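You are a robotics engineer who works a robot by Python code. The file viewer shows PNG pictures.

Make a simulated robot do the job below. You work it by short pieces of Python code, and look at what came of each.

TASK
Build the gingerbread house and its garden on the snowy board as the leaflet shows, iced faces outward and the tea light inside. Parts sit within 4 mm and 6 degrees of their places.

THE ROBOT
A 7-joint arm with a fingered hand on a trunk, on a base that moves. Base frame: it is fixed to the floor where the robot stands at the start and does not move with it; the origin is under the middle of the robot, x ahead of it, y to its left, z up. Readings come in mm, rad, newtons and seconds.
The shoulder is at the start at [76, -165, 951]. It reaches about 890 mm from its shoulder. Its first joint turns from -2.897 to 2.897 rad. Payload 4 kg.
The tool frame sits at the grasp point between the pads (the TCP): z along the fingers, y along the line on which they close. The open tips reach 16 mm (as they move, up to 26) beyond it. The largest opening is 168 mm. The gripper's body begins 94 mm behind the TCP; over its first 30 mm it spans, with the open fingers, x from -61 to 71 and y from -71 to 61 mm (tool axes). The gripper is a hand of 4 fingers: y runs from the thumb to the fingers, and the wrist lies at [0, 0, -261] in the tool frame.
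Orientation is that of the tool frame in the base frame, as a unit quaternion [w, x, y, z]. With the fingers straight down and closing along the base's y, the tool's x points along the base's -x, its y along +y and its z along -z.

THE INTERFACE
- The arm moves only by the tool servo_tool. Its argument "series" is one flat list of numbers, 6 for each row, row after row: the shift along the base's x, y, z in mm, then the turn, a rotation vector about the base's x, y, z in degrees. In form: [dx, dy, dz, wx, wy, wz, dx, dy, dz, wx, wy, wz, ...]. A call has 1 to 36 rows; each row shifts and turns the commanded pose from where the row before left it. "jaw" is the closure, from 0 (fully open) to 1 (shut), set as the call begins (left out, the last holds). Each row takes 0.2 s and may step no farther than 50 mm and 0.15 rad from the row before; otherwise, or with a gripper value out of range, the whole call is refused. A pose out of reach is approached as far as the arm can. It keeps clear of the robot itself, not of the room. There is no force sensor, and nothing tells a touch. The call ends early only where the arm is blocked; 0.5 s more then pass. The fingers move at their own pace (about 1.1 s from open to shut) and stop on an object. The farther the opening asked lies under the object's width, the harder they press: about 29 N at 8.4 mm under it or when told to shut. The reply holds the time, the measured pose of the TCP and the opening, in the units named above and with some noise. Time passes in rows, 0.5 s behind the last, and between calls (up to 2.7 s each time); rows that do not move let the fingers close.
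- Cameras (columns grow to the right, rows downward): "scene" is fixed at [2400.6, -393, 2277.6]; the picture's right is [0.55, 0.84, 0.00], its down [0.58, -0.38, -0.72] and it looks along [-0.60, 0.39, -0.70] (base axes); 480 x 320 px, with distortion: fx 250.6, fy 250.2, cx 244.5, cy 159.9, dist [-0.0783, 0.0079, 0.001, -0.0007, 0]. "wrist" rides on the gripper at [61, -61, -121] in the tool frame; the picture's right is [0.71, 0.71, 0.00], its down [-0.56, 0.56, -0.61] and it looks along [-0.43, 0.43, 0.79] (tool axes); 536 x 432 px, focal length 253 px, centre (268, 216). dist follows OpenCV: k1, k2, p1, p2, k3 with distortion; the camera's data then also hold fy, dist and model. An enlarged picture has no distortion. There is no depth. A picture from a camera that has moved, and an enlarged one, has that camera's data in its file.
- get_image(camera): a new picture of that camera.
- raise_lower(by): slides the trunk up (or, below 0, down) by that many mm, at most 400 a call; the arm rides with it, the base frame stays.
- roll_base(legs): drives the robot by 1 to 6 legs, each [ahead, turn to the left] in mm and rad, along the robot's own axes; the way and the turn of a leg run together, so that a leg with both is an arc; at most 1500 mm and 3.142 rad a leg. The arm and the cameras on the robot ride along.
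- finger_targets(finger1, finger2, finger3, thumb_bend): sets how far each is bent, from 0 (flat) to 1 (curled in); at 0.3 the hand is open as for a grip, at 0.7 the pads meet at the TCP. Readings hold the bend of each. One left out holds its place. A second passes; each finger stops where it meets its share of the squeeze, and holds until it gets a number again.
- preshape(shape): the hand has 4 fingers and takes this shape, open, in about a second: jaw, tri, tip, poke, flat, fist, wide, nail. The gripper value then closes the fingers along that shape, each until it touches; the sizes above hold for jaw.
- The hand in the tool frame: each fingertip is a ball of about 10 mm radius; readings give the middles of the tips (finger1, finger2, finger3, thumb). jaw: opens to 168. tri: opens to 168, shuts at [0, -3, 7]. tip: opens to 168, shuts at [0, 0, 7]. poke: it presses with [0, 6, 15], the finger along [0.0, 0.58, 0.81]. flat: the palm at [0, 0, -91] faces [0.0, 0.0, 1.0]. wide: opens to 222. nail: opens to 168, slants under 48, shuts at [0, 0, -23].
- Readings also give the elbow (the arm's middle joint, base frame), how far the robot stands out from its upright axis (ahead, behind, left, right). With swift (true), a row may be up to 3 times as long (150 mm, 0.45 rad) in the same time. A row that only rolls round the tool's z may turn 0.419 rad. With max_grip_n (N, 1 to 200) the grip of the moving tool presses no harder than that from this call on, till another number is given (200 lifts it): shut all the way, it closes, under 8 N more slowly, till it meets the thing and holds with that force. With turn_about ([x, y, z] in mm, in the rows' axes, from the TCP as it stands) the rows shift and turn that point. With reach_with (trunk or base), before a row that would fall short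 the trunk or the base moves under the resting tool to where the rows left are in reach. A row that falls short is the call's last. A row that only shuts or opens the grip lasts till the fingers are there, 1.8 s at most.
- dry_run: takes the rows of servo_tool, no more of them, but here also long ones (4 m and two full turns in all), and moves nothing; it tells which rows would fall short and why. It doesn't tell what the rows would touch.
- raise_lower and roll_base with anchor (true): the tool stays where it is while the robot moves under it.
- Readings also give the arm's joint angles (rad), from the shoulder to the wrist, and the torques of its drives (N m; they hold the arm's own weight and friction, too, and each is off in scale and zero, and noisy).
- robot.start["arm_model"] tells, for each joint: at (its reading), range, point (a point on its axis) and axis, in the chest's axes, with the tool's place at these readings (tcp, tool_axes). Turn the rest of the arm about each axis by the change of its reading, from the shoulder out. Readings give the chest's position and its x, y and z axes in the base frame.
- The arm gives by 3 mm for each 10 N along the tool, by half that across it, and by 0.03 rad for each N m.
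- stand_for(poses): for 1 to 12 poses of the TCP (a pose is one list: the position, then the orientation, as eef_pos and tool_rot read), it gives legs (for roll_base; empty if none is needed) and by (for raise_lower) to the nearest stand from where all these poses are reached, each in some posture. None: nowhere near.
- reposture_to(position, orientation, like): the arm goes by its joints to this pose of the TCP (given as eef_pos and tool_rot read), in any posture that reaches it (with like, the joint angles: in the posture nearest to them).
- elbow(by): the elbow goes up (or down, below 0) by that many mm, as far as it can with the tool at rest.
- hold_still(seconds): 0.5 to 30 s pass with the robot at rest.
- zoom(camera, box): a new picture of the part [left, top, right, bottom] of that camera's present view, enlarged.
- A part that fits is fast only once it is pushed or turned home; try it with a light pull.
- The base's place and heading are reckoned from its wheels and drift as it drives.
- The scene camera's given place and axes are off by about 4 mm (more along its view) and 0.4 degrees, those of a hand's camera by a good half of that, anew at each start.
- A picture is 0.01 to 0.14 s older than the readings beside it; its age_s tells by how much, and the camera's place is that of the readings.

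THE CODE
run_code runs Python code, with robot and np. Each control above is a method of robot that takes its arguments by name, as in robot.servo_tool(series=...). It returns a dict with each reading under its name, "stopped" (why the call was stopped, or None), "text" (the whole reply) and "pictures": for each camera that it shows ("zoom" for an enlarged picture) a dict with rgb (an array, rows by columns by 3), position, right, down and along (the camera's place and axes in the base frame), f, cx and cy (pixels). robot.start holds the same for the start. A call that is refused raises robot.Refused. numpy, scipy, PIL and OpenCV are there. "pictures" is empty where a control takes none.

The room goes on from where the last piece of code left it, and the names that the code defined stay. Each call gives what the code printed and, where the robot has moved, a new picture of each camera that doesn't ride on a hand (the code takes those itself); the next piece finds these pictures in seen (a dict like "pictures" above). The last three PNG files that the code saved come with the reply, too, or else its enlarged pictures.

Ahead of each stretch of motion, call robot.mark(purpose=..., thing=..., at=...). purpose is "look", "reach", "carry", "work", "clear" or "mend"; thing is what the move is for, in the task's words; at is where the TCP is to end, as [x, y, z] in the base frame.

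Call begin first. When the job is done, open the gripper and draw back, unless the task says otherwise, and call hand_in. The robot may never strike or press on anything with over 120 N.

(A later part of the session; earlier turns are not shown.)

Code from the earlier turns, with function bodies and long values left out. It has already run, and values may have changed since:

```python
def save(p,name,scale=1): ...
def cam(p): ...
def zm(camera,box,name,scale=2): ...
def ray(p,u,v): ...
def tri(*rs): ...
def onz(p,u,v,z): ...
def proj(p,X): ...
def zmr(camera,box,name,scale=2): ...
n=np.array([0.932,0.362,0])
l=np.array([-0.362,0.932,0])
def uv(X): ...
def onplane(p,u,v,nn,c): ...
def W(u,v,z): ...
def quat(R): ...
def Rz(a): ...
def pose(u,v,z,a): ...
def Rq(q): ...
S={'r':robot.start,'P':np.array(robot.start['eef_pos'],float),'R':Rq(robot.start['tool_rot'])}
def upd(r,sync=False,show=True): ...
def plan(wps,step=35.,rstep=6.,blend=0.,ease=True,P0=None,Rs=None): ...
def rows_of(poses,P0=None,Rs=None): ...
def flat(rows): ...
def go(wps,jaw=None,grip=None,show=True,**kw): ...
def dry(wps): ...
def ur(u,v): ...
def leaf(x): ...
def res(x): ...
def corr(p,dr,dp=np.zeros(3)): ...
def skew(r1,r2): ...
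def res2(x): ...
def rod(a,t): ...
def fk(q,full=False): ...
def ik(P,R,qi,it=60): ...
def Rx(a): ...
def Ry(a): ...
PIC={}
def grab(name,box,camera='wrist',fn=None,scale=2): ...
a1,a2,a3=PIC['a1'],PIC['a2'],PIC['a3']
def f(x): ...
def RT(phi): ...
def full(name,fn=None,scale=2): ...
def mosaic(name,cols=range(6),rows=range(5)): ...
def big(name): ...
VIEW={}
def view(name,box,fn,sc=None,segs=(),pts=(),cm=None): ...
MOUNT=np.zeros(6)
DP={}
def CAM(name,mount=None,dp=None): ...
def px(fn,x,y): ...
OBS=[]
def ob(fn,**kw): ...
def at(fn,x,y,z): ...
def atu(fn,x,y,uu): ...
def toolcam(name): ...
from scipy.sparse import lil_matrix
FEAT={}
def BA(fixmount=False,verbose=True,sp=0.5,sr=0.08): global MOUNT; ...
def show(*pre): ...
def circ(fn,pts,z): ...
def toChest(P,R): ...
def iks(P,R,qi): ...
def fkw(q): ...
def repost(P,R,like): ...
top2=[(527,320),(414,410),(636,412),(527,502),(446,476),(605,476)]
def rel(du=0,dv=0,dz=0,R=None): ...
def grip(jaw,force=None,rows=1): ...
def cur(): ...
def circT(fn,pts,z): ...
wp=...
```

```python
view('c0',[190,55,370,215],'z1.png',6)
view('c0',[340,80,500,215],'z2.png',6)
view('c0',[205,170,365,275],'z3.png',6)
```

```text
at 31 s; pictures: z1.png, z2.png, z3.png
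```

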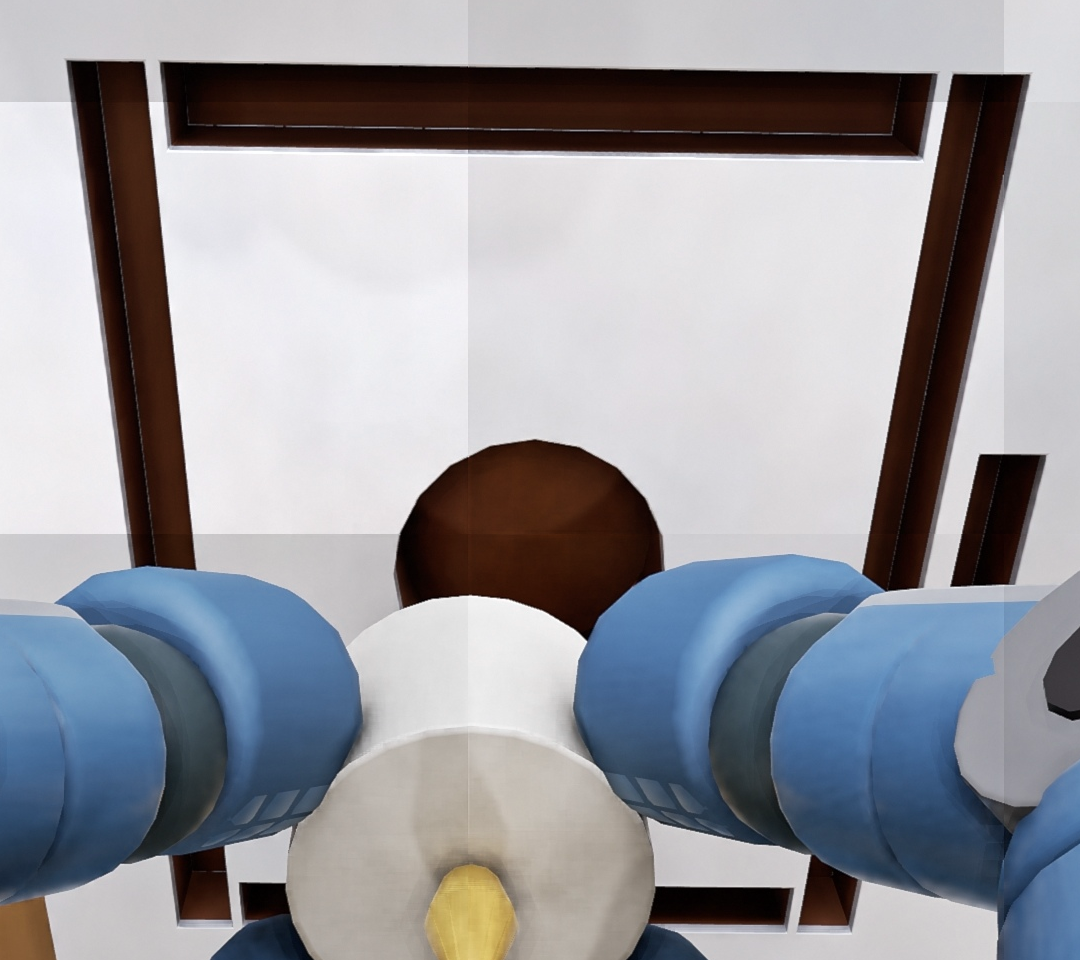

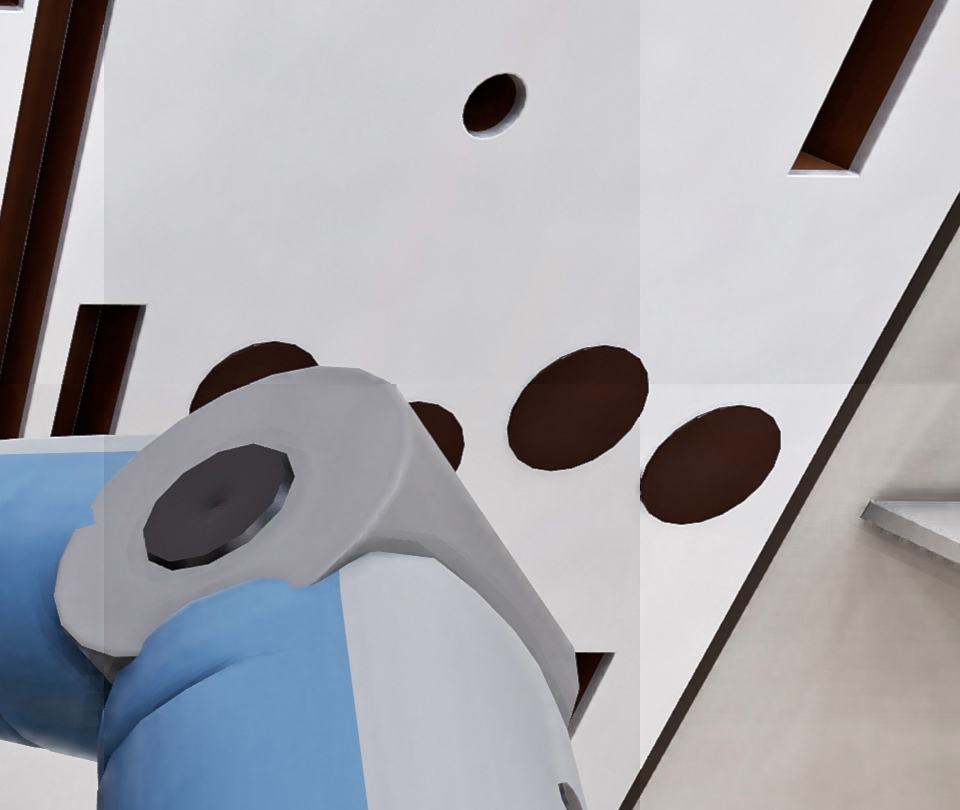

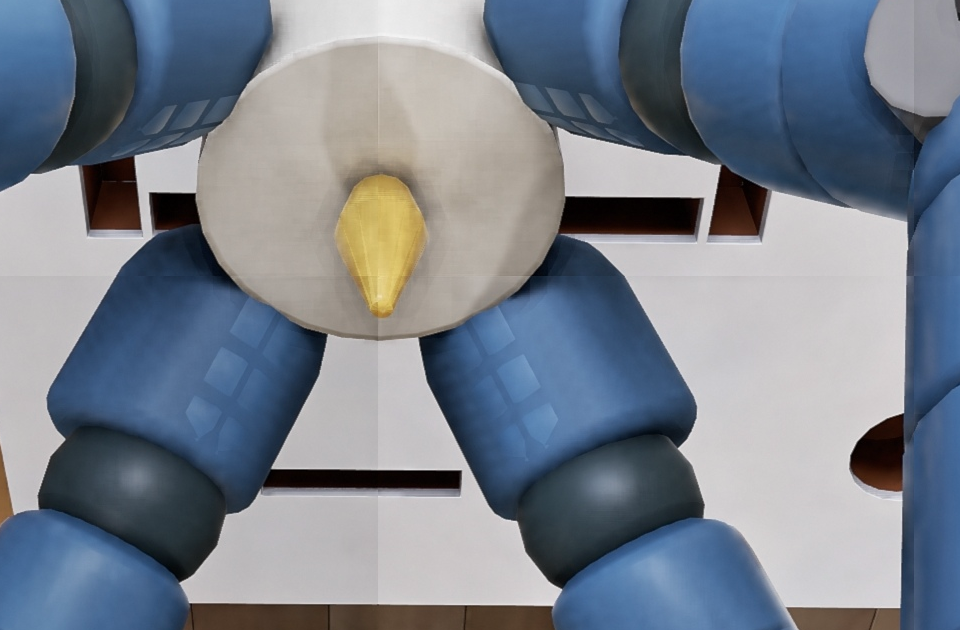

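```python
ob('z1.png',BGor=(65,59),BGir=(145,61),BGol=(176,926),BGil=(232,927),FGir=(952,73),FGor=(1031,73),FGil=(797,932),FGol=(851,933),
   RWob=(160,61),RWof=(937,73),RWib=(167,149),RWif=(922,160),LWib=(239,882),LWif=(794,887),LWof=(788,931),Dir=(980,454),Dor=(1048,454))
ob('z2.png',loR=(494,105),FRil=(787,175),FRol=(859,176),st3=(578,408),st4=(711,464),FLor=(615,653))
ob('z3.png',TLif=(461,470),TLof=(461,496),TLob=(261,495))
zb=822
for o in OBS:
    if o[0]=='c0': print(o[1],uv(onz(CAM('c0'),o[2],o[3],zb)))
print(circ('z1.png',[(535,438),(394,573),(664,560),(417,493),(647,497),(470,454),(600,457)],zb))
for z in (812,810,808): print(z,at('z1.png',189,125,z),at('z1.png',892,135,z))
for z in (1,3): print(z,circT('z3.png',[(381,36),(196,186),(565,186),(381,340),(250,292),(512,296)],z))
for z in (30,33,36): print(z,circT('z1.png',[(470,595),(353,640),(585,638)],z))
# board height from the earlier far view
print(uv(tri(ray(CAM('c0'),190+65/6,55+59/6),ray(a1,442/2,467/2))[0]),uv(tri(ray(CAM('c0'),190+1031/6,55+73/6),ray(a1,618/2,375/2))[0]))
```

```text
BGor [ 736.04 -311.21  822.  ]
BGir [ 727.01 -311.02  822.  ]
BGol [ 737.79 -189.46  822.  ]
BGil [ 728.72 -189.26  822.  ]
FGir [ 635.34 -309.87  822.  ]
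FGor [ 626.34 -309.88  822.  ]
FGil [ 636.72 -188.2   822.  ]
FGol [ 627.88 -188.    822.  ]
RWob [ 725.31 -311.02  822.  ]
RWof [ 637.04 -309.87  822.  ]
RWib [ 725.6  -302.12  822.  ]
RWif [ 637.12 -301.    822.  ]
LWib [ 726.76 -198.13  822.  ]
LWif [ 638.39 -197.13  822.  ]
LWof [ 638.22 -188.41  822.  ]
Dir [ 623.11 -266.38  822.  ]
Dor [ 614.17 -266.38  822.  ]
loR [ 577.77 -290.66  822.  ]
FRil [ 538.09 -282.55  822.  ]
FRol [ 529.02 -282.43  822.  ]
st3 [ 551.74 -252.06  822.  ]
st4 [ 529.64 -243.81  822.  ]
FLor [ 529.97 -212.75  822.  ]
TLif [ 675.05 -135.98  822.  ]
TLof [ 674.82 -129.15  822.  ]
TLob [ 712.18 -129.44  822.  ]
(array([ 682.  , -249.75]), np.float64(37.41828375390697))
812 [ 724.36 -303.06  812.  ] [ 638.59 -302.    812.  ]
810 [ 724.69 -302.75  810.  ] [ 638.09 -301.68  810.  ]
808 [ 725.01 -302.44  808.  ] [ 637.59 -301.36  808.  ]
1 (array([ 1.27, -1.08]), np.float64(35.89978431686297))
3 (array([ 0.28, -0.09]), np.float64(36.49107411624189))
30 (array([ 0.84, -0.91]), np.float64(35.97492930133669))
33 (array([-0.36,  0.29]), np.float64(36.69237728374292))
36 (array([-1.57,  1.49]), np.float64(37.409825266149035))
[ 736.41 -312.88  827.93] [ 630.59 -312.17  830.2 ]
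at 31 s; pictures: none, as the robot has not moved
```

```python
def err(): return np.array(S['r']['eef_pos'])-S['P']
go([(W(682.0,-248.2,857)-0.5*err(),RT(45))],step=15); print(cur())
mosaic('c1'); view('c1',[160,40,380,260],'z1.png'); view('c1',[200,120,340,240],'z2.png')
```

```text
t 32.2 pos [726.4, 15.9, 856.8] err [ 0.99  0.9  -0.15] rot err [0.03 0.16 0.1 ] w 33.9 stop None q [0.035, -0.614, 0.712, 1.583, -0.003, 0.846, -1.766] trunk [-590.0, 0.0]
[ 682.76 -248.14  856.8 ]
at 32 s; pictures: scene, z1.png, z2.png
```

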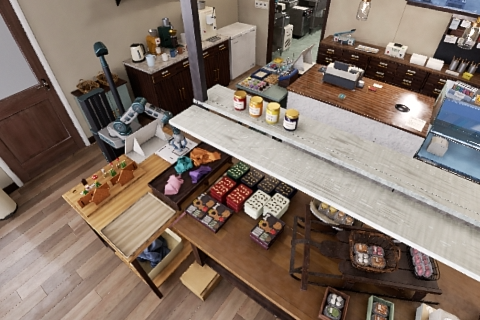

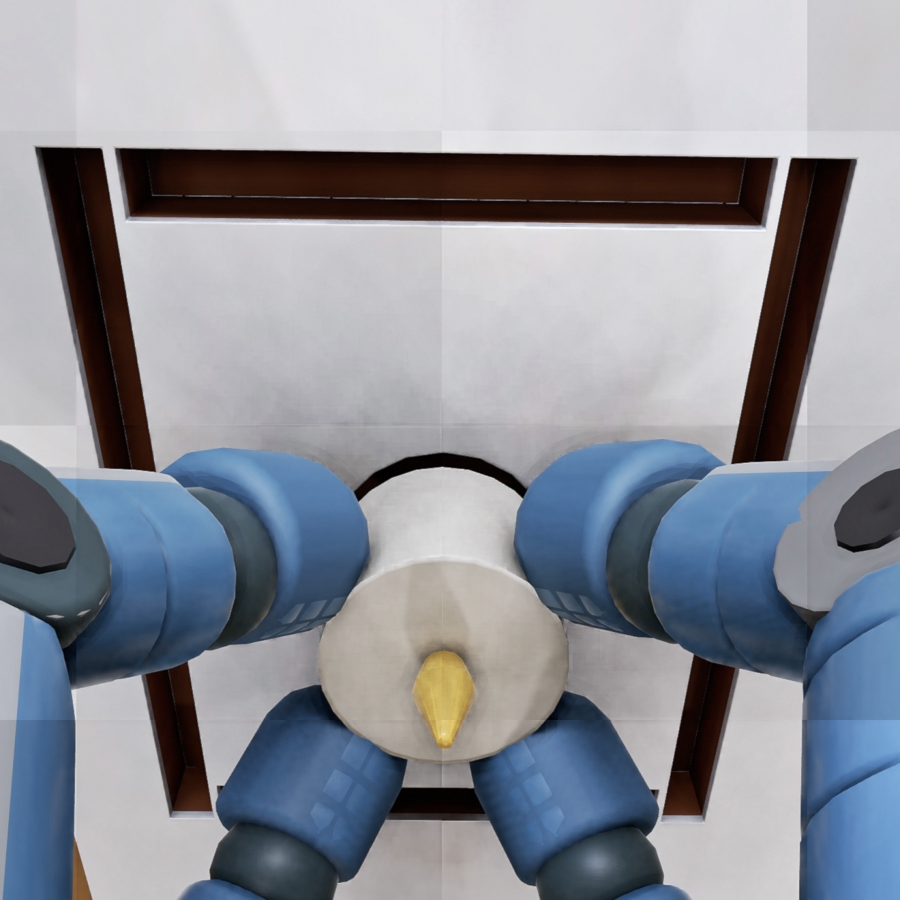

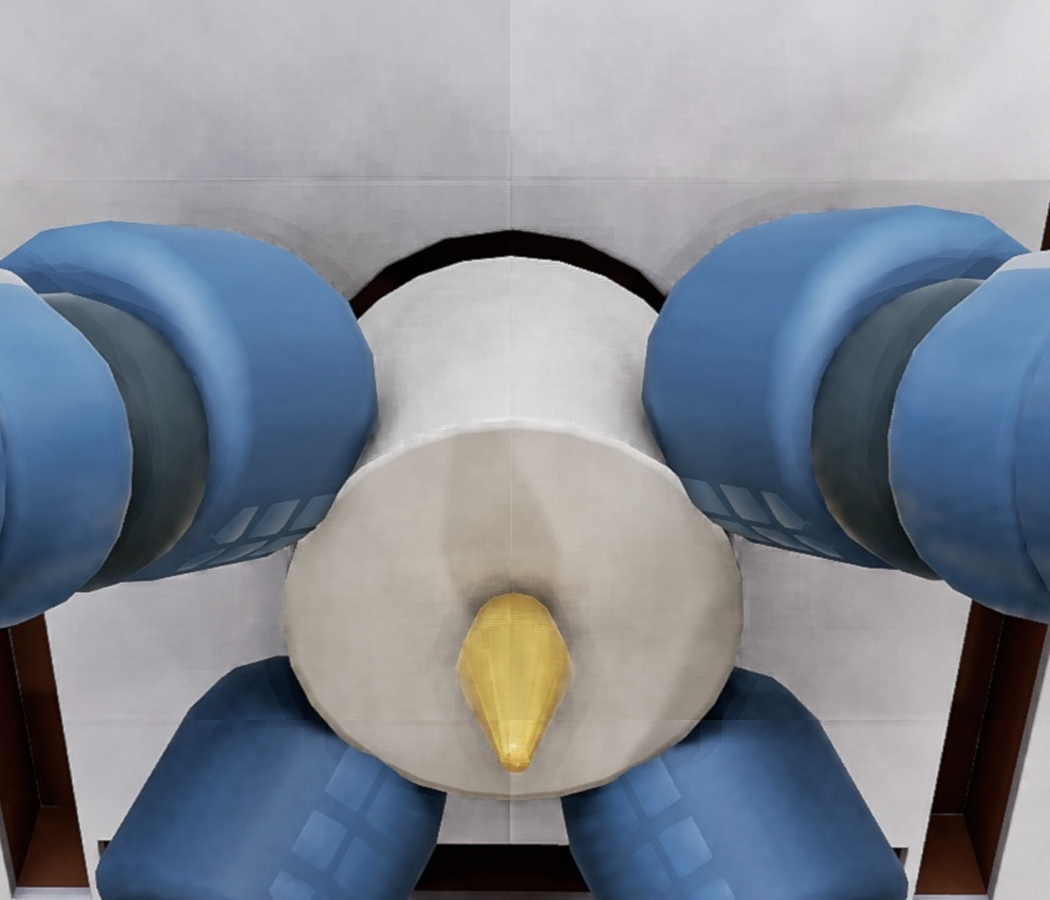

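```python
ob('z1.png',BGor=(35,146),BGir=(103,148),BGol=(169,817),BGil=(213,818),FGir=(790,158),FGor=(858,158),FGil=(662,821),FGol=(705,821),RWob=(115,148),RWof=(778,157),RWib=(127,220),RWif=(766,229))
BA(); show('BG','FG','RW')
zb=np.mean([FEAT[k][2] for k in FEAT if k[:2] in('BG','FG','RW')]); print(zb)
print('hole',np.mean([uv(onz(CAM('c1'),o[2],o[3],zb)) for o in OBS if o[0]=='c1' and o[1] in('BGor','BGol','FGor','FGol')],0), at('z2.png',510,229,zb))
for z in (825,827,829): print(z,circ('z2.png',[(510,255),(365,314),(655,312),(430,272),(592,271)],z))
for z in (855,856,857): print(z,circ('z2.png',[(512,420),(285,605),(742,605),(512,799),(350,745),(675,745)],z))
```

```text
mount [ 0.01  0.02 -0.02  0.04 -0.09 -0.03] sd [1.5  1.5  1.5  0.13 0.13 0.14] rms px 0.087
  b0 [-0.1  -0.19  0.19 -0.04 -0.01 -0.  ]
  b1 [-0.45 -0.18 -0.35 -0.03  0.08 -0.  ]
  b2 [ 0.55  0.37  0.16  0.03 -0.04  0.  ]
  c0 [-0.2   1.02 -0.03  0.09  0.02  0.01]
  c1 [ 0.2  -1.02  0.03 -0.07 -0.02 -0.01]
BGil [ 728.88 -188.41  823.28]
BGir [ 727.   -309.63  823.48]
BGol [ 738.01 -188.23  822.78]
BGor [ 736.1  -309.77  822.92]
FGil [ 636.81 -186.33  821.94]
FGir [ 635.55 -308.22  821.6 ]
FGol [ 627.61 -185.4   820.98]
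FGor [ 626.64 -308.3   822.1 ]
RWib [ 725.86 -300.58  822.06]
RWif [ 637.19 -299.39  821.68]
RWob [ 725.16 -309.77  824.41]
RWof [ 636.62 -307.97  819.5 ]
822.2286442998264
hole [ 682.31 -248.07  822.23] [ 682.3  -266.79  822.23]
825 (array([ 682.18, -247.97]), np.float64(35.26810376572491))
827 (array([ 682.18, -249.1 ]), np.float64(34.80513239257615))
829 (array([ 682.18, -250.23]), np.float64(34.34216101951893))
855 (array([ 682.06, -248.14]), np.float64(36.14651190071408))
856 (array([ 682.06, -248.85]), np.float64(35.85108971331311))
857 (array([ 682.07, -249.55]), np.float64(35.555667525892474))
at 32 s; pictures: none, as the robot has not moved
```

```python
go([rel(0.2,0.4,-16)],step=5); print(cur(),S['r']['fingertips'])
mosaic('c2',range(1,5),range(0,4)); view('c2',[160,40,380,260],'z1.png')
```

```text
t 33.7 pos [725.3, 16.7, 841.8] err [-0.15  1.25  0.85] rot err [0.03 0.16 0.1 ] w 34.2 stop None q [0.033, -0.613, 0.749, 1.583, -0.003, 0.81, -1.765] trunk [-590.0, 0.0]
[ 682.02 -246.99  841.8 ] [[28.7, -0.3, 5.3], [0.0, 22.2, 6.7], [-20.2, 0.2, 6.7], [0.2, -26.5, 6.0]]
at 34 s; pictures: scene, z1.png
```

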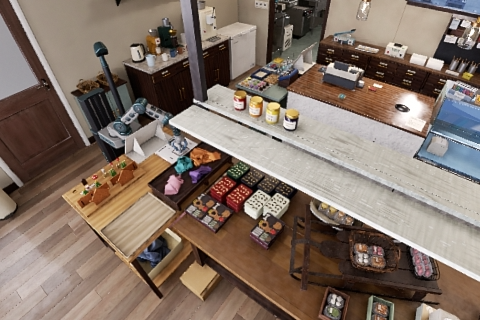

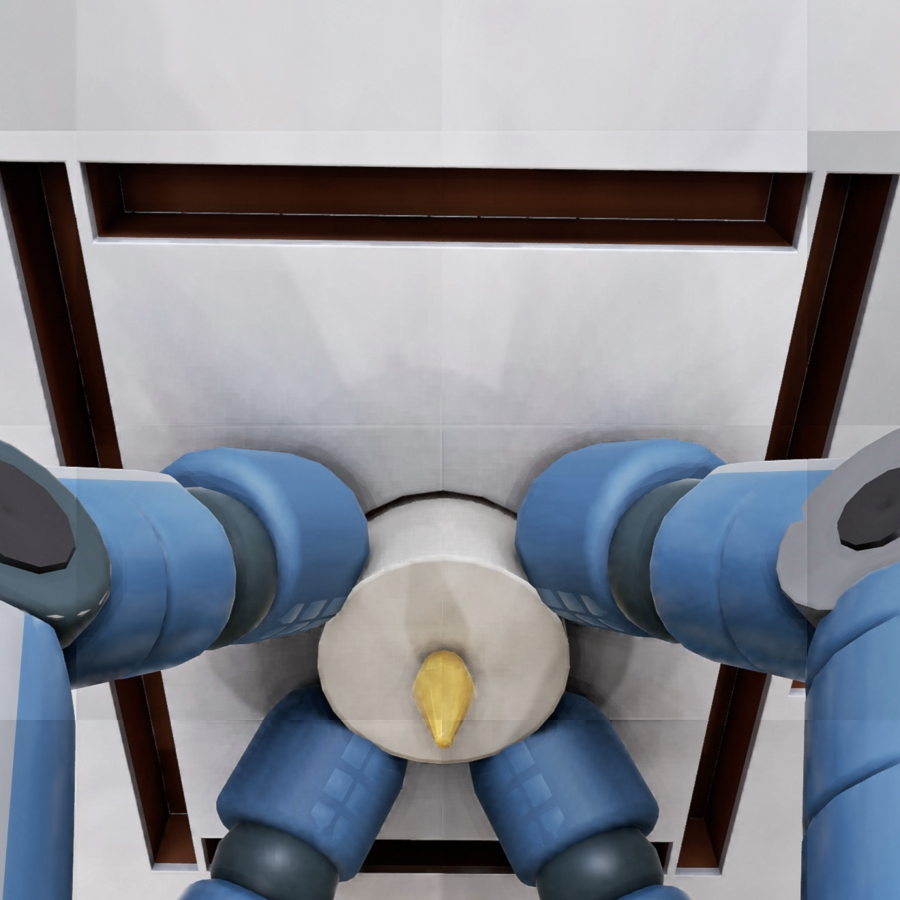

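```python
ob('z1.png',BGir=(66,161),BGol=(150,868),BGil=(196,869),FGir=(827,173),FGor=(900,174),FGil=(676,873),FGol=(722,874),RWob=(81,161),RWof=(813,172),RWib=(94,239),RWif=(798,249))
go([rel(0,-0.4,-2.2)],ease=False)
robot.mark(purpose='clear',thing='tea light',at=[float(x) for x in W(650,-370,1010)])
grip(0.62)
go([(W(682,-249,880),RT(45),20),(W(650,-370,1010),RT(10))],step=40,rstep=8,blend=0.5)
robot.mark(purpose='reach',thing='gable',at=[float(x) for x in W(610,-747,940)])
r=robot.preshape(shape='tip'); upd(r); print(r['fingertips'],r['bend'])
mosaic('c3'); view('c3',[0,0,536,432],'z1.png',2)
```

```text
t 34.5 pos [725.2, 16.5, 841.7] err [-0.4   1.43  2.95] rot err [ 0.32 -0.07  0.2 ] w 34.1 stop None q [0.035, -0.614, 0.747, 1.588, -0.002, 0.805, -1.765] trunk [-590.0, 0.0]
t 36.0 pos [725.5, 16.0, 842.1] err [-0.1   0.93  3.35] rot err [-0.19 -0.13  0.1 ] w 70.2 stop None q [0.031, -0.614, 0.749, 1.583, 0.003, 0.812, -1.766] trunk [-590.0, 0.0]
   tips [[46.2, 0.0, 7.1], [-0.3, 45.2, 7.0], [-45.3, 0.2, 6.9], [0.2, -43.3, 6.7]] [0.53, 0.53, 0.53, 0.54]
t 38.4 pos [739.5, -110.5, 1010.3] err [-0.24 -0.96  0.3 ] rot err [-0.08 -0.14 -0.02] w 63.5 stop None q [0.201, -0.614, 0.206, 1.785, 0.009, 1.152, -1.328] trunk [-590.0, 0.0]
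t 39.3 pos [739.4, -110.4, 1010.4] err [-0.34 -0.86  0.4 ] rot err [-0.11 -0.03  0.09] w 167.2 stop None q [0.201, -0.614, 0.208, 1.784, 0.009, 1.152, -1.33] trunk [-590.0, 0.0]
[[117.4, -0.1, -6.7], [-0.3, 92.6, 8.5], [-116.5, -0.3, -6.0], [-0.2, -91.0, 7.9]] [0.11, 0.31, 0.12, 0.3]
at 39 s; pictures: scene, z1.png
```

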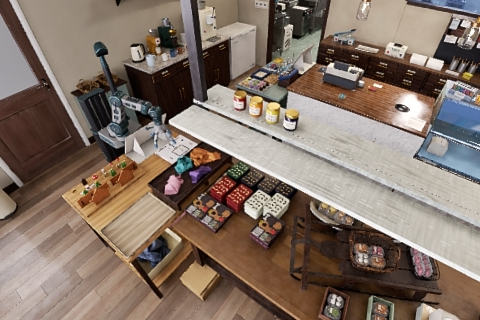

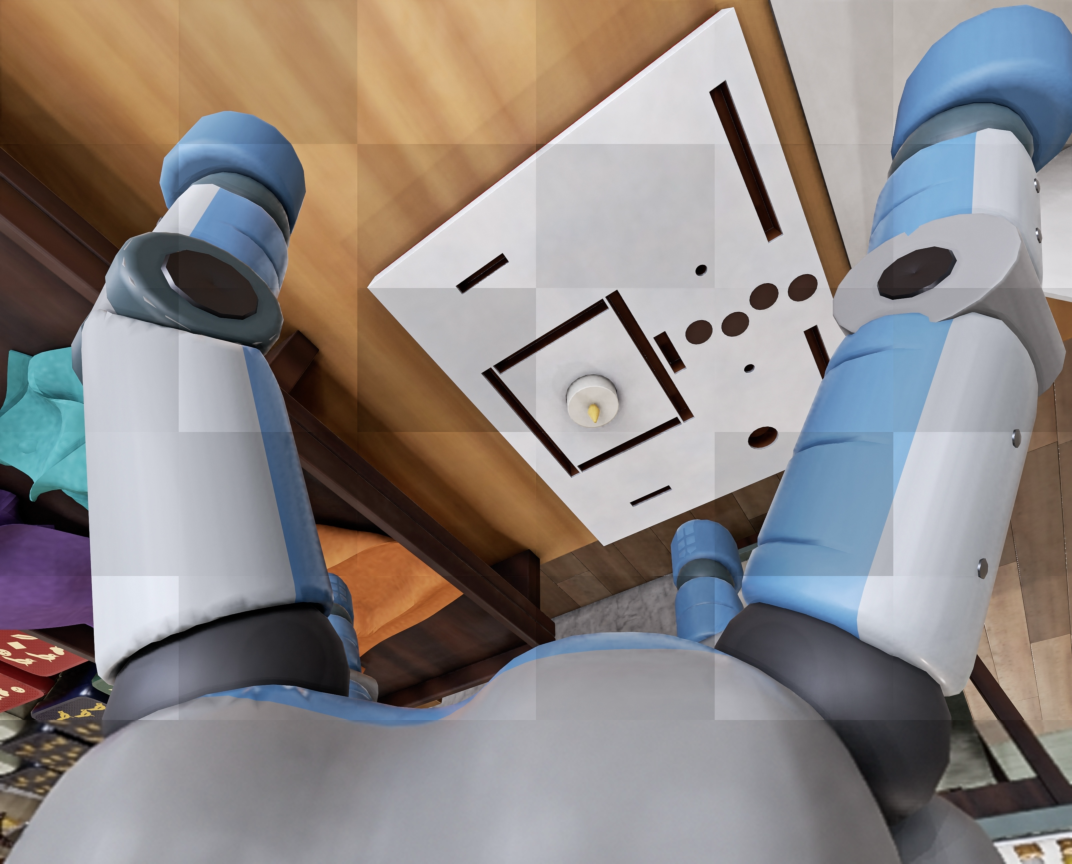

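```python
view('c3',[215,115,395,265],'z1.png',6)
view('c3',[300,0,440,200],'z2.png',4.5)
```

```text
at 39 s; pictures: z1.png, z2.png
```

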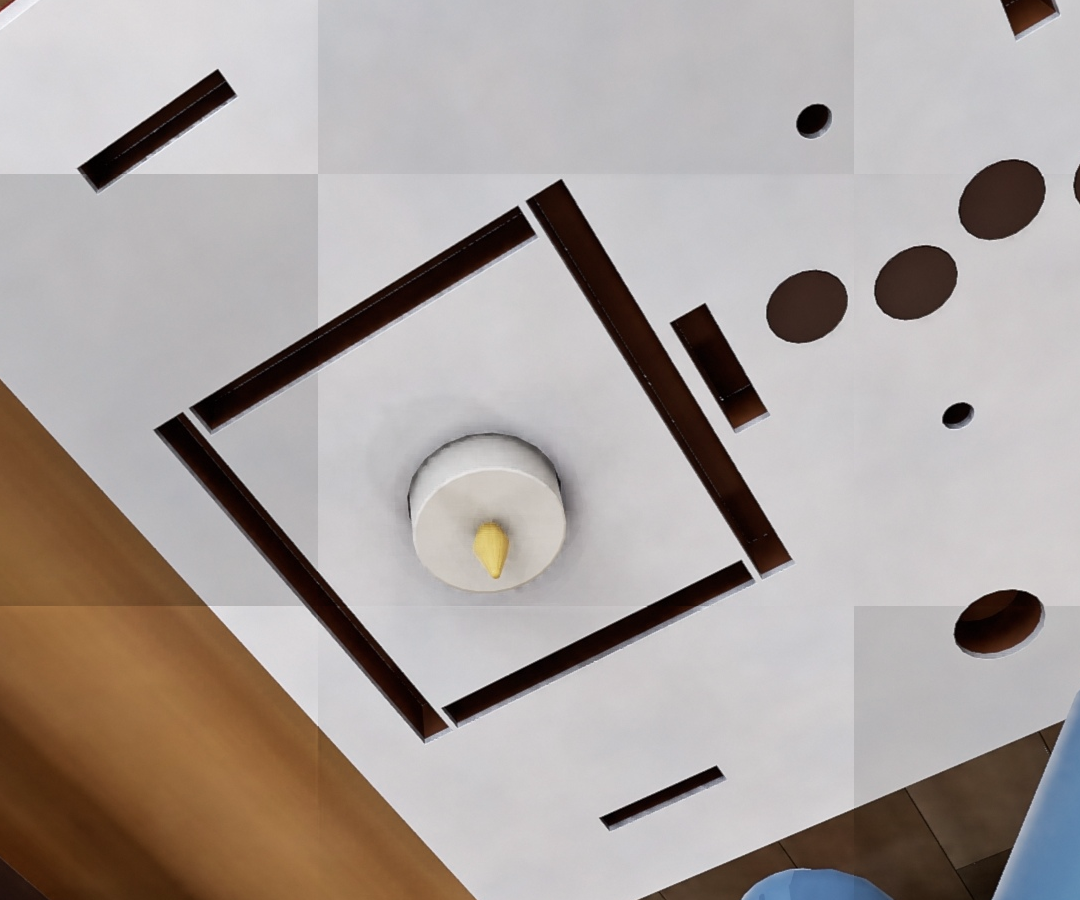

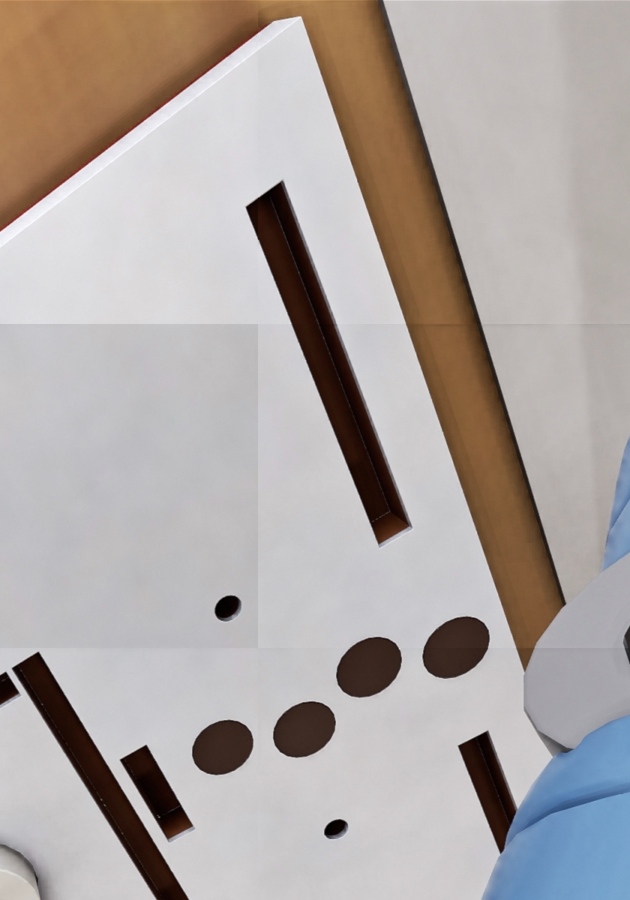

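```python
ob('z1.png',BGor=(153,430),BGir=(183,412),BGol=(425,743),BGil=(450,731),FGir=(526,201),FGor=(561,179),FGil=(762,580),FGol=(794,563),
   RWob=(189,408),RWof=(519,205),RWib=(211,434),RWif=(537,236),LWib=(441,708),LWif=(742,560),LWof=(756,582),LWob=(456,728),Dir=(669,322),Dor=(705,303),Dil=(735,434),Dol=(771,415),
   loR=(814,121),loL=(958,416),st1=(807,306),st2=(916,282),st3=(1002,199),stemH=(999,624),TRob=(77,169),TRof=(218,68),TRif=(238,97),TRib=(96,193),TLib=(599,818),TLif=(717,766),TLof=(726,779),TLob=(609,831),FRil=(1016,41),FRol=(1060,14))
ob('z2.png',FRir=(246,207),FRor=(283,180),st4=(456,647),FLor=(488,731),FLir=(458,745))
BOARDF=lambda k:k[:2] in('BG','FG','RW','LW','TR','TL','FR','FL') or k in('Dir','Dor','Dil','Dol','loR','loL','stemH')
RACKF=lambda k:k in('rsR','rsL','dsR','dsL','t1a','t1b','t1c','t1d','t2a','t2b','t2c','t2d') or k.startswith('K')
ZP=np.array([825.5,823.])
def BA(verbose=True,sp=0.6,sr=0.08,zprior=0.6):
    global MOUNT,ZP
    from collections import Counter
    cnt=Counter(o[1] for o in OBS); O=[o for o in OBS if cnt[o[1]]>=2 or BOARDF(o[1]) or RACKF(o[1])]
    fs=sorted({o[1] for o in O}); ps=sorted({o[0] for o in O}); X0=[]
    for f_ in fs:
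        oo=[o for o in O if o[1]==f_]
        if f_ in FEAT: X0.append(FEAT[f_])
        elif BOARDF(f_) or RACKF(f_): X0.append(onz(CAM(oo[0][0]),oo[0][2],oo[0][3],ZP[0 if BOARDF(f_) else 1]))
        else: X0.append(tri(*[ray(CAM(o[0]),o[2],o[3]) for o in oo])[0])
    x0=np.concatenate([MOUNT,ZP]+[DP.get(p,np.zeros(6)) for p in ps]+X0); fi={f_:8+6*len(ps)+3*i for i,f_ in enumerate(fs)}; pi={p:8+6*i for i,p in enumerate(ps)}
    pl=[(fi[f_]+2,6 if BOARDF(f_) else 7) for f_ in fs if BOARDF(f_) or RACKF(f_)]
    sig={p:(np.array([30,30,30,1,1,1.]) if 'scene' in PIC[p] else np.array([sp]*3+[sr]*3)) for p in ps}
    def f(x):
        cs={p:CAM(p,x[:6],x[pi[p]:pi[p]+6]) for p in ps}; out=[]
        for o in O:
            k=252.7/cs[o[0]]['f'] if 'scene' not in PIC[o[0]] else 0.25
            out.append((proj(cs[o[0]],x[fi[o[1]]:fi[o[1]]+3])-o[2:])*k/0.2)
        out.append(x[:6]/np.array([2,2,4,.2,.2,.2])); out.append([(x[6]-825.5)/zprior,(x[7]-823)/10])
        for p in ps: out.append(x[pi[p]:pi[p]+6]/sig[p])
        out.append([(x[a]-x[b])/0.1 for a,b in pl])
        return np.concatenate(out)
    J=lil_matrix((2*len(O)+8+6*len(ps)+len(pl),len(x0)),dtype=int)
    for i,o in enumerate(O):
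        J[2*i:2*i+2,:6]=1; J[2*i:2*i+2,pi[o[0]]:pi[o[0]]+6]=1; J[2*i:2*i+2,fi[o[1]]:fi[o[1]]+3]=1
    for i in range(8+6*len(ps)): J[2*len(O)+i,i]=1
    for i,(a,b) in enumerate(pl): J[2*len(O)+8+6*len(ps)+i,a]=1; J[2*len(O)+8+6*len(ps)+i,b]=1
    from scipy.optimize._numdiff import approx_derivative,group_columns
    Js=J.tocsr(); grp=group_columns(Js); x=x0.copy()
    for it in range(6):
        r_=f(x); Jm=approx_derivative(f,x,method='2-point',abs_step=1e-4,sparsity=(Js,grp)).toarray()
        w_=np.ones(len(r_)); w_[:2*len(O)]=1/np.sqrt(1+(r_[:2*len(O)]/3)**2) if it>1 else 1
        Jw=Jm*w_[:,None]; H=Jw.T@Jw; x=x-np.linalg.solve(H+1e-8*np.eye(len(x)),Jw.T@(r_*w_))
    MOUNT=x[:6].copy(); ZP=x[6:8].copy(); sd=np.sqrt(np.diag(np.linalg.inv(H+1e-8*np.eye(len(x)))))
    for p in ps: DP[p]=x[pi[p]:pi[p]+6].copy()
    for f_ in fs: FEAT[f_]=x[fi[f_]:fi[f_]+3].copy()
    rr=f(x)[:2*len(O)].reshape(-1,2)*0.2
    print('mount',MOUNT,'sd',sd[:6],'z board, rack',ZP,'rms px',round(float(np.sqrt((rr**2).mean())),3))
    for o,e in zip(O,rr):
        if np.linalg.norm(e)>0.6: print('  outlier',o[:2],e)
    if verbose:
        for p in ps[-(99 if verbose is True else verbose):]: print(' ',p,DP[p])
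BA(); print(toolcam('c2')['position'])
show('BG','FG','RW','LW','TR','TL','FR','FL','D','lo','st')
view('b0',[160,160,340,305],'z4.jpg',6)
print(at('z4.jpg',700,441,ZP[1]),at('z4.jpg',700,271,ZP[1]))
ug=at('z4.jpg',700,441,ZP[1])[0]+0.7
for k,x,y in [('apex',620,808),('hookR',332,599),('hookL',911,601),('eaveR',414,546),('eaveL',832,548),('win',620,673)]: print(k,atu('z4.jpg',x,y,ug))
```

```text
mount [-0.26 -1.1  -4.72  0.22 -0.01 -0.06] sd [1.36 1.12 1.39 0.1  0.13 0.16] z board, rack [825.49 820.71] rms px 0.09
  b0 [ 0.03 -0.25  0.21 -0.03 -0.02 -0.01]
  b1 [-0.56 -0.22 -0.31 -0.02  0.06  0.01]
  b2 [ 0.53  0.48  0.11  0.03 -0.04  0.  ]
  c0 [ 0.04  0.96 -0.3   0.03  0.    0.02]
  c1 [ 0.48 -1.38 -0.22 -0.09 -0.01 -0.05]
  c2 [-0.28  0.48  0.54  0.07  0.01  0.06]
  c3 [-0.24 -0.06 -0.01 -0.02  0.03 -0.03]
[  63.66  -63.93 -122.72]
BGil [ 729.15 -193.2   825.5 ]
BGir [ 727.47 -314.22  825.5 ]
BGol [ 737.98 -193.42  825.48]
BGor [ 736.38 -314.43  825.49]
Dil [ 624.45 -235.12  825.49]
Dir [ 623.9  -270.    825.49]
Dol [ 615.32 -235.03  825.49]
Dor [ 615.04 -269.95  825.5 ]
FGil [ 637.28 -192.26  825.49]
FGir [ 636.1  -313.16  825.48]
FGol [ 628.45 -192.16  825.5 ]
FGor [ 627.2  -313.14  825.51]
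FLir [ 539.65 -217.1   825.49]
FLor [ 531.07 -216.67  825.49]
FRil [ 539.16 -286.18  825.48]
FRir [ 537.91 -377.25  825.49]
FRol [ 530.19 -286.14  825.48]
FRor [ 529.17 -377.23  825.49]
LWib [ 726.98 -201.91  825.49]
LWif [ 638.98 -200.93  825.49]
LWob [ 727.49 -193.3   825.49]
LWof [ 638.89 -192.38  825.49]
RWib [ 725.93 -305.47  825.48]
RWif [ 637.76 -304.49  825.49]
RWob [ 725.76 -314.22  825.49]
RWof [ 637.78 -313.24  825.48]
TLib [ 712.09 -140.34  825.49]
TLif [ 675.37 -140.06  825.49]
TLob [ 712.35 -133.8   825.49]
TLof [ 675.27 -133.56  825.49]
TRib [ 709.8  -366.7   825.49]
TRif [ 672.86 -365.84  825.49]
TRob [ 709.68 -373.02  825.49]
TRof [ 672.66 -372.84  825.49]
loL [ 579.63 -209.89  825.49]
loR [ 578.71 -294.18  825.48]
st3 [ 552.82 -255.81  825.55]
st4 [ 530.92 -247.68  825.69]
stemH [ 593.3  -144.13  825.49]
[ 598.15 -948.94  820.71] [ 533.48 -950.05  820.71]
apex [ 598.85 -971.44  952.87]
hookR [  598.85 -1052.53   885.43]
hookL [ 598.85 -892.17  886.22]
eaveR [  598.85 -1032.31   865.09]
eaveL [ 598.85 -912.12  865.96]
win [ 598.85 -972.18  911.45]
at 39 s; pictures: none, as the robot has not moved
```

```python
go([(W(640,-600,1015),RT(-50)),(W(604.5,-752,990),RT(-90.55))],jaw=0.74,step=45,rstep=8.3,blend=0.5); print(cur(),S['r']['fingertips'])
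mosaic('d0'); view('d0',[0,0,536,432],'z1.png',2)
```

```text
t 42.7 pos [835.9, -483.0, 989.7] err [ 0.28 -0.96 -0.3 ] rot err [ 0.25 -0.04  0.26] w 43.1 stop None q [0.611, -0.098, 0.202, 1.862, -0.005, 1.077, -0.492] trunk [-590.0, 0.0]
[ 604.21 -752.75  989.7 ] [[123.6, 0.2, -13.3], [0.1, 30.9, 7.2], [-124.3, 0.7, -12.4], [0.5, -30.8, 7.0]]
at 43 s; pictures: scene, z1.png
```

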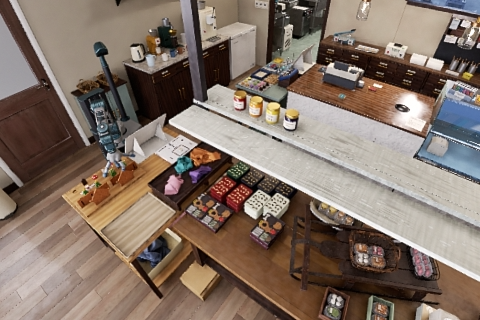

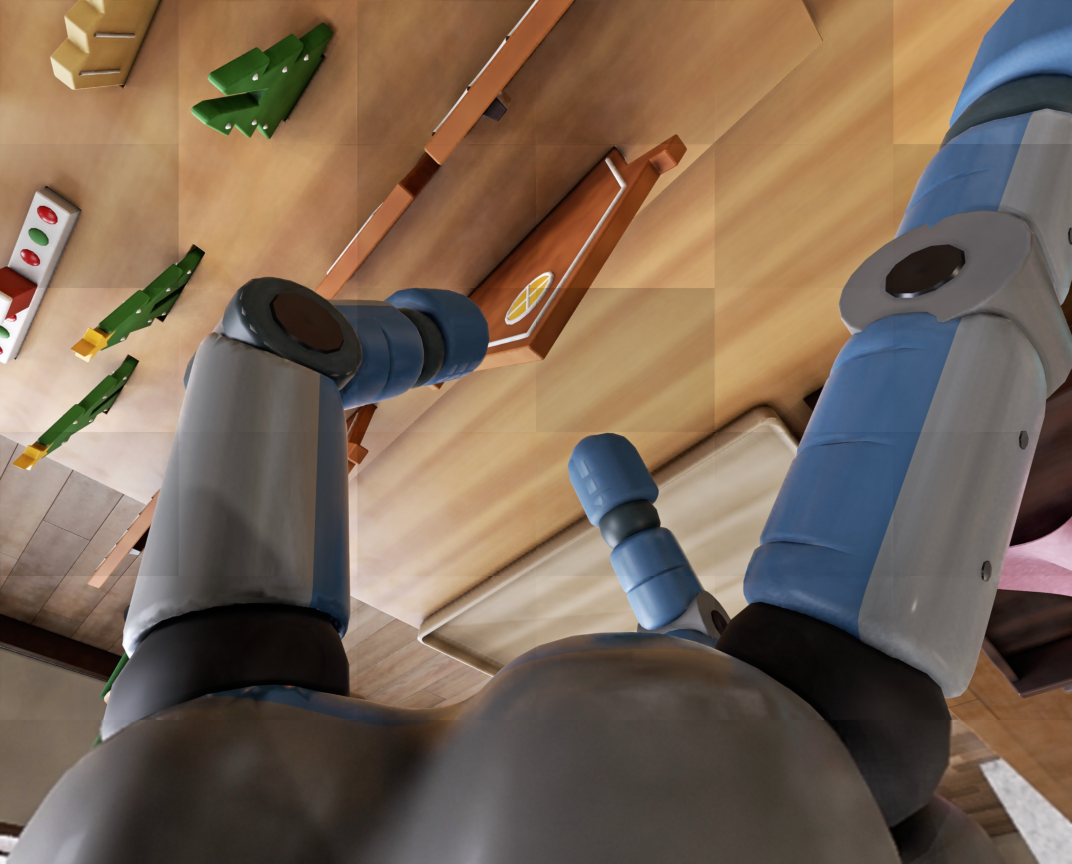

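```python
view('d0',[190,40,370,200],'z1.png',6)
view('d0',[0,80,120,245],'z2.png',6)
view('d0',[20,0,200,90],'z3.png',6)
```

```text
at 43 s; pictures: z1.png, z2.png, z3.png
```

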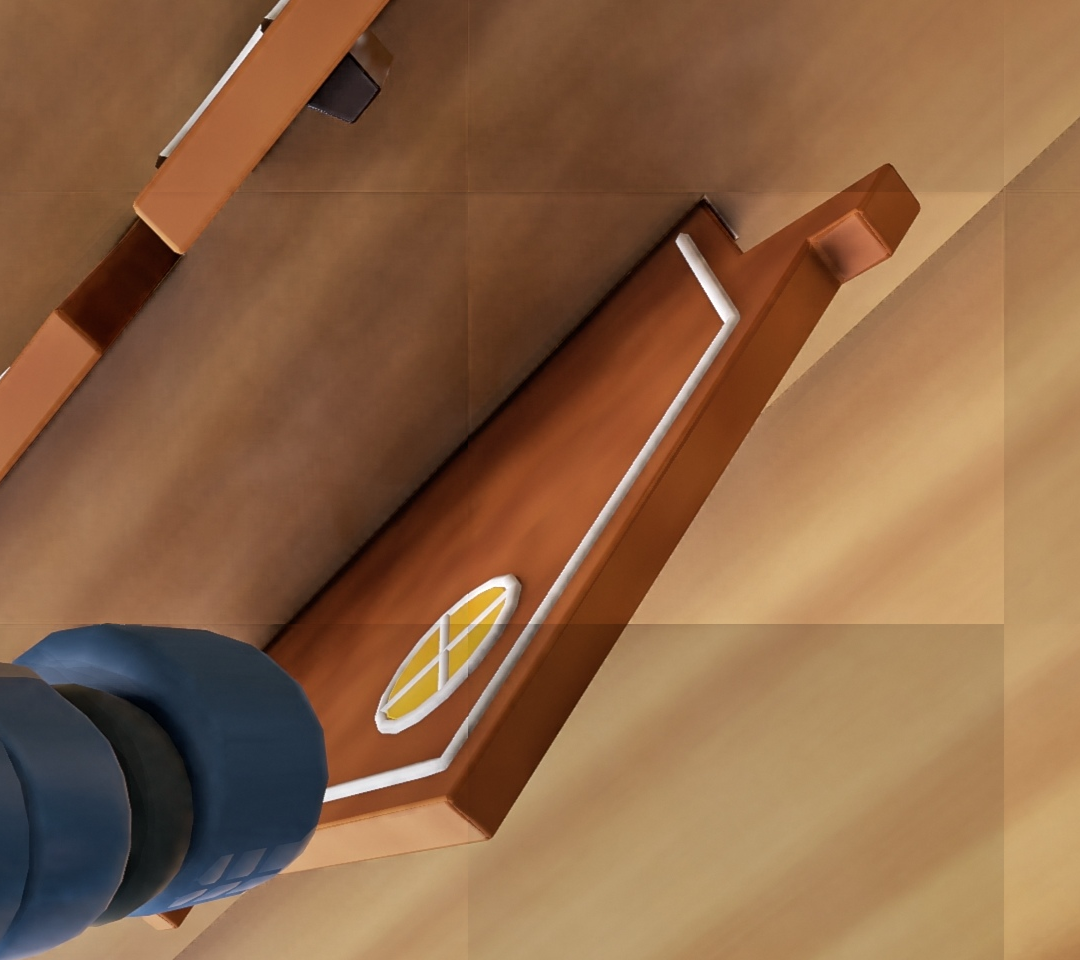

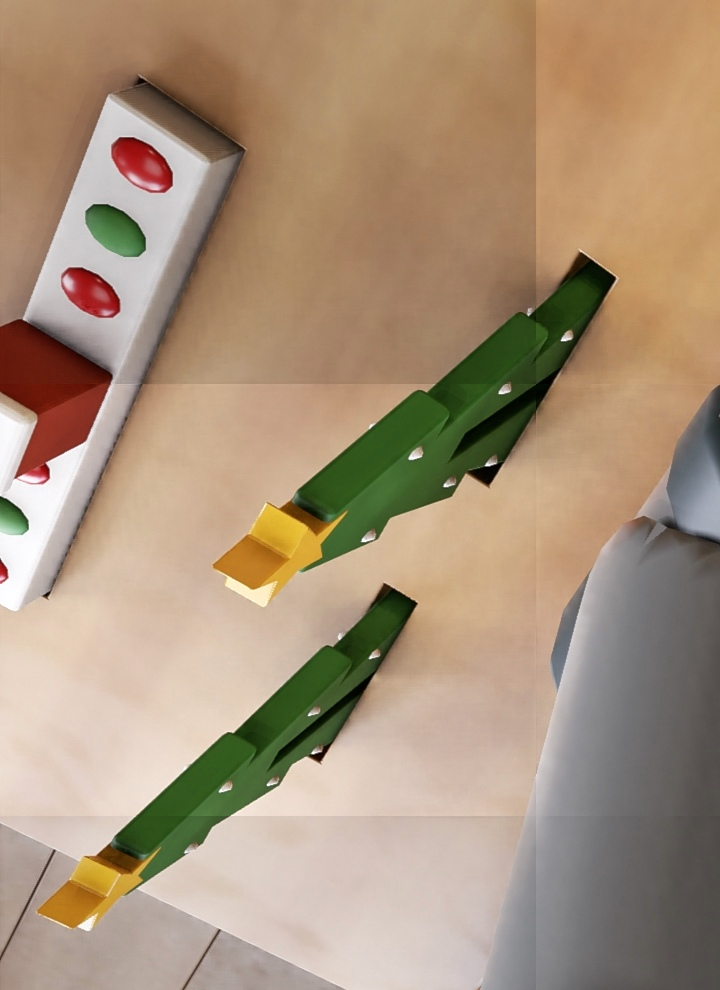

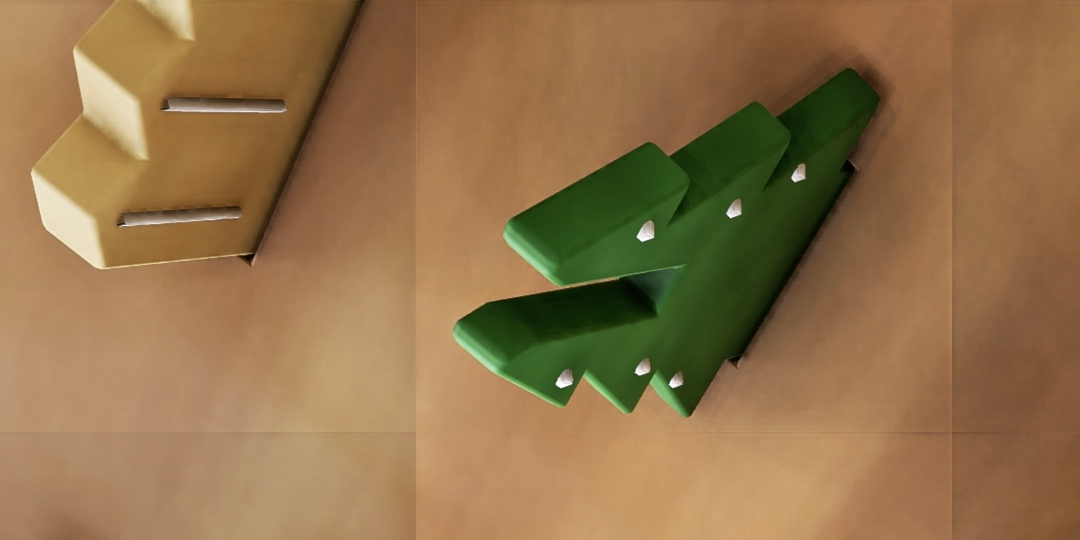

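```python
ob('z2.png',rg6=(142,164),rg5=(115,230),rg4=(90,292),rsL=(139,74),t2b=(581,249),t2c=(619,277),t2d=(489,488),t1b=(386,583),t1c=(418,601),t1d=(322,764))
ob('z1.png',g2c=(446,654),Kg2fl=(705,195))
BA(3); print(toolcam('c2')['position']); show('g2','Kg','t1a','t1b','t1c','t1d','t2a','t2b','t2c','t2d','rs','rg')
print(at('z1.png',705,197,ZP[1]),at('z1.png',270,645,ZP[1]))
ug=at('z1.png',500,410,ZP[1])[0]+0.6; print(ug)
for k,x,y in [('apex',447,797),('hook in',807,238),('hook top',857,208),('hook out',888,163),('eave',742,252),('win',446,654),('base',705,200)]: print(k,atu('z1.png',x,y,ug))
za=atu('z1.png',447,797,ug)[2]; print('apex back',at('z1.png',491,840,za))
ug1=at('z4.jpg',700,441,ZP[1])[0]+0.6
for k,x,y in [('apex',620,808),('hookR',332,599),('hookL',911,601),('hookRtop',352,617),('hookLtop',891,620),('hookRin',378,599),('hookLin',865,602),('eaveR',414,546),('eaveL',832,548),('win',620,673)]: print(k,atu('z4.jpg',x,y,ug1))
```

```text
mount [ 0.1  -0.91 -4.26  0.23  0.06 -0.09] sd [1.2  0.99 1.15 0.09 0.09 0.11] z board, rack [825.49 820.46] rms px 0.095
  c2 [-0.3   0.51  0.59  0.07  0.01  0.06]
  c3 [-0.21 -0.15 -0.06 -0.04  0.02 -0.03]
  d0 [ 0.12 -0.01 -0.54  0.08 -0.   -0.08]
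[  63.6   -63.34 -122.53]
Kg2fl [ 601.39 -689.94  820.46]
g2c [ 600.93 -751.18  911.94]
rg1 [  409.63 -1035.92   829.02]
rg2 [  409.88 -1019.6    828.93]
rg3 [  409.62 -1003.18   829.12]
rg4 [ 410.43 -955.17  828.84]
rg5 [ 410.58 -939.1   828.89]
rg6 [ 410.81 -922.94  828.91]
rsL [ 402.29 -913.41  820.49]
rsR [  401.31 -1045.27   820.47]
t1a [  468.52 -1050.96   820.46]
t1b [ 469.04 -989.52  820.46]
t1c [ 475.61 -989.43  820.46]
t1d [  475.31 -1050.79   820.44]
t2a [ 469.37 -950.36  820.47]
t2b [ 469.84 -889.17  820.45]
t2c [ 476.99 -889.02  820.45]
t2d [ 476.15 -950.41  820.49]
[ 601.62 -690.13  820.46] [ 600.6  -802.6   820.46]
602.0176021572047
apex [ 602.02 -751.67  951.54]
hook in [ 602.02 -683.56  885.68]
hook top [ 602.02 -677.14  892.67]
hook out [ 602.02 -670.96  887.66]
eave [ 602.02 -690.81  865.18]
win [ 602.02 -752.35  907.96]
base [ 602.02 -690.42  820.21]
apex back [ 609.84 -752.07  951.54]
apex [ 599.3  -970.4   952.83]
hookR [  599.3  -1051.45   885.43]
hookL [ 599.3  -891.03  886.07]
hookRtop [  599.3  -1044.86   892.  ]
hookLtop [ 599.3  -897.41  892.98]
hookRin [  599.3  -1038.68   885.43]
hookLin [ 599.3  -903.79  886.45]
eaveR [  599.3  -1031.22   865.08]
eaveL [ 599.3  -910.99  865.81]
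win [ 599.3  -971.11  911.39]
at 43 s; pictures: none, as the robot has not moved
```

```python
go([(W(606,-751.5,941)-0.5*err(),RT(-90.55))],jaw=0.8,step=18); print(cur())
mosaic('d1',range(1,6),range(0,4)); view('d1',[150,20,450,300],'z1.png')
grip(1.0,15)
mosaic('d2',range(1,6),range(0,4)); view('d2',[150,20,450,300],'z2.png')
```

```text
t 44.2 pos [836.6, -481.5, 939.8] err [-0.09 -0.96 -1.35] rot err [ 0.16  0.03 -0.06] w 32.2 stop None q [0.607, -0.096, 0.286, 1.939, -0.003, 0.916, -0.487] trunk [-590.0, 0.0]
[ 605.41 -751.61  939.8 ]
t 46.2 pos [836.3, -481.2, 939.5] err [-0.39 -0.66 -1.65] rot err [ 0.09 -0.07 -0.06] w 4.4 stop None q [0.606, -0.098, 0.286, 1.941, -0.003, 0.915, -0.487] trunk [-590.0, 0.0]
   tips [[111.0, 0.3, -3.0], [0.7, 10.1, 6.0], [-111.2, 0.5, -3.0], [-0.5, -11.3, 5.7]] [0.15, 0.7, 0.16, 0.69]
at 46 s; pictures: scene, z1.png, z2.png
```

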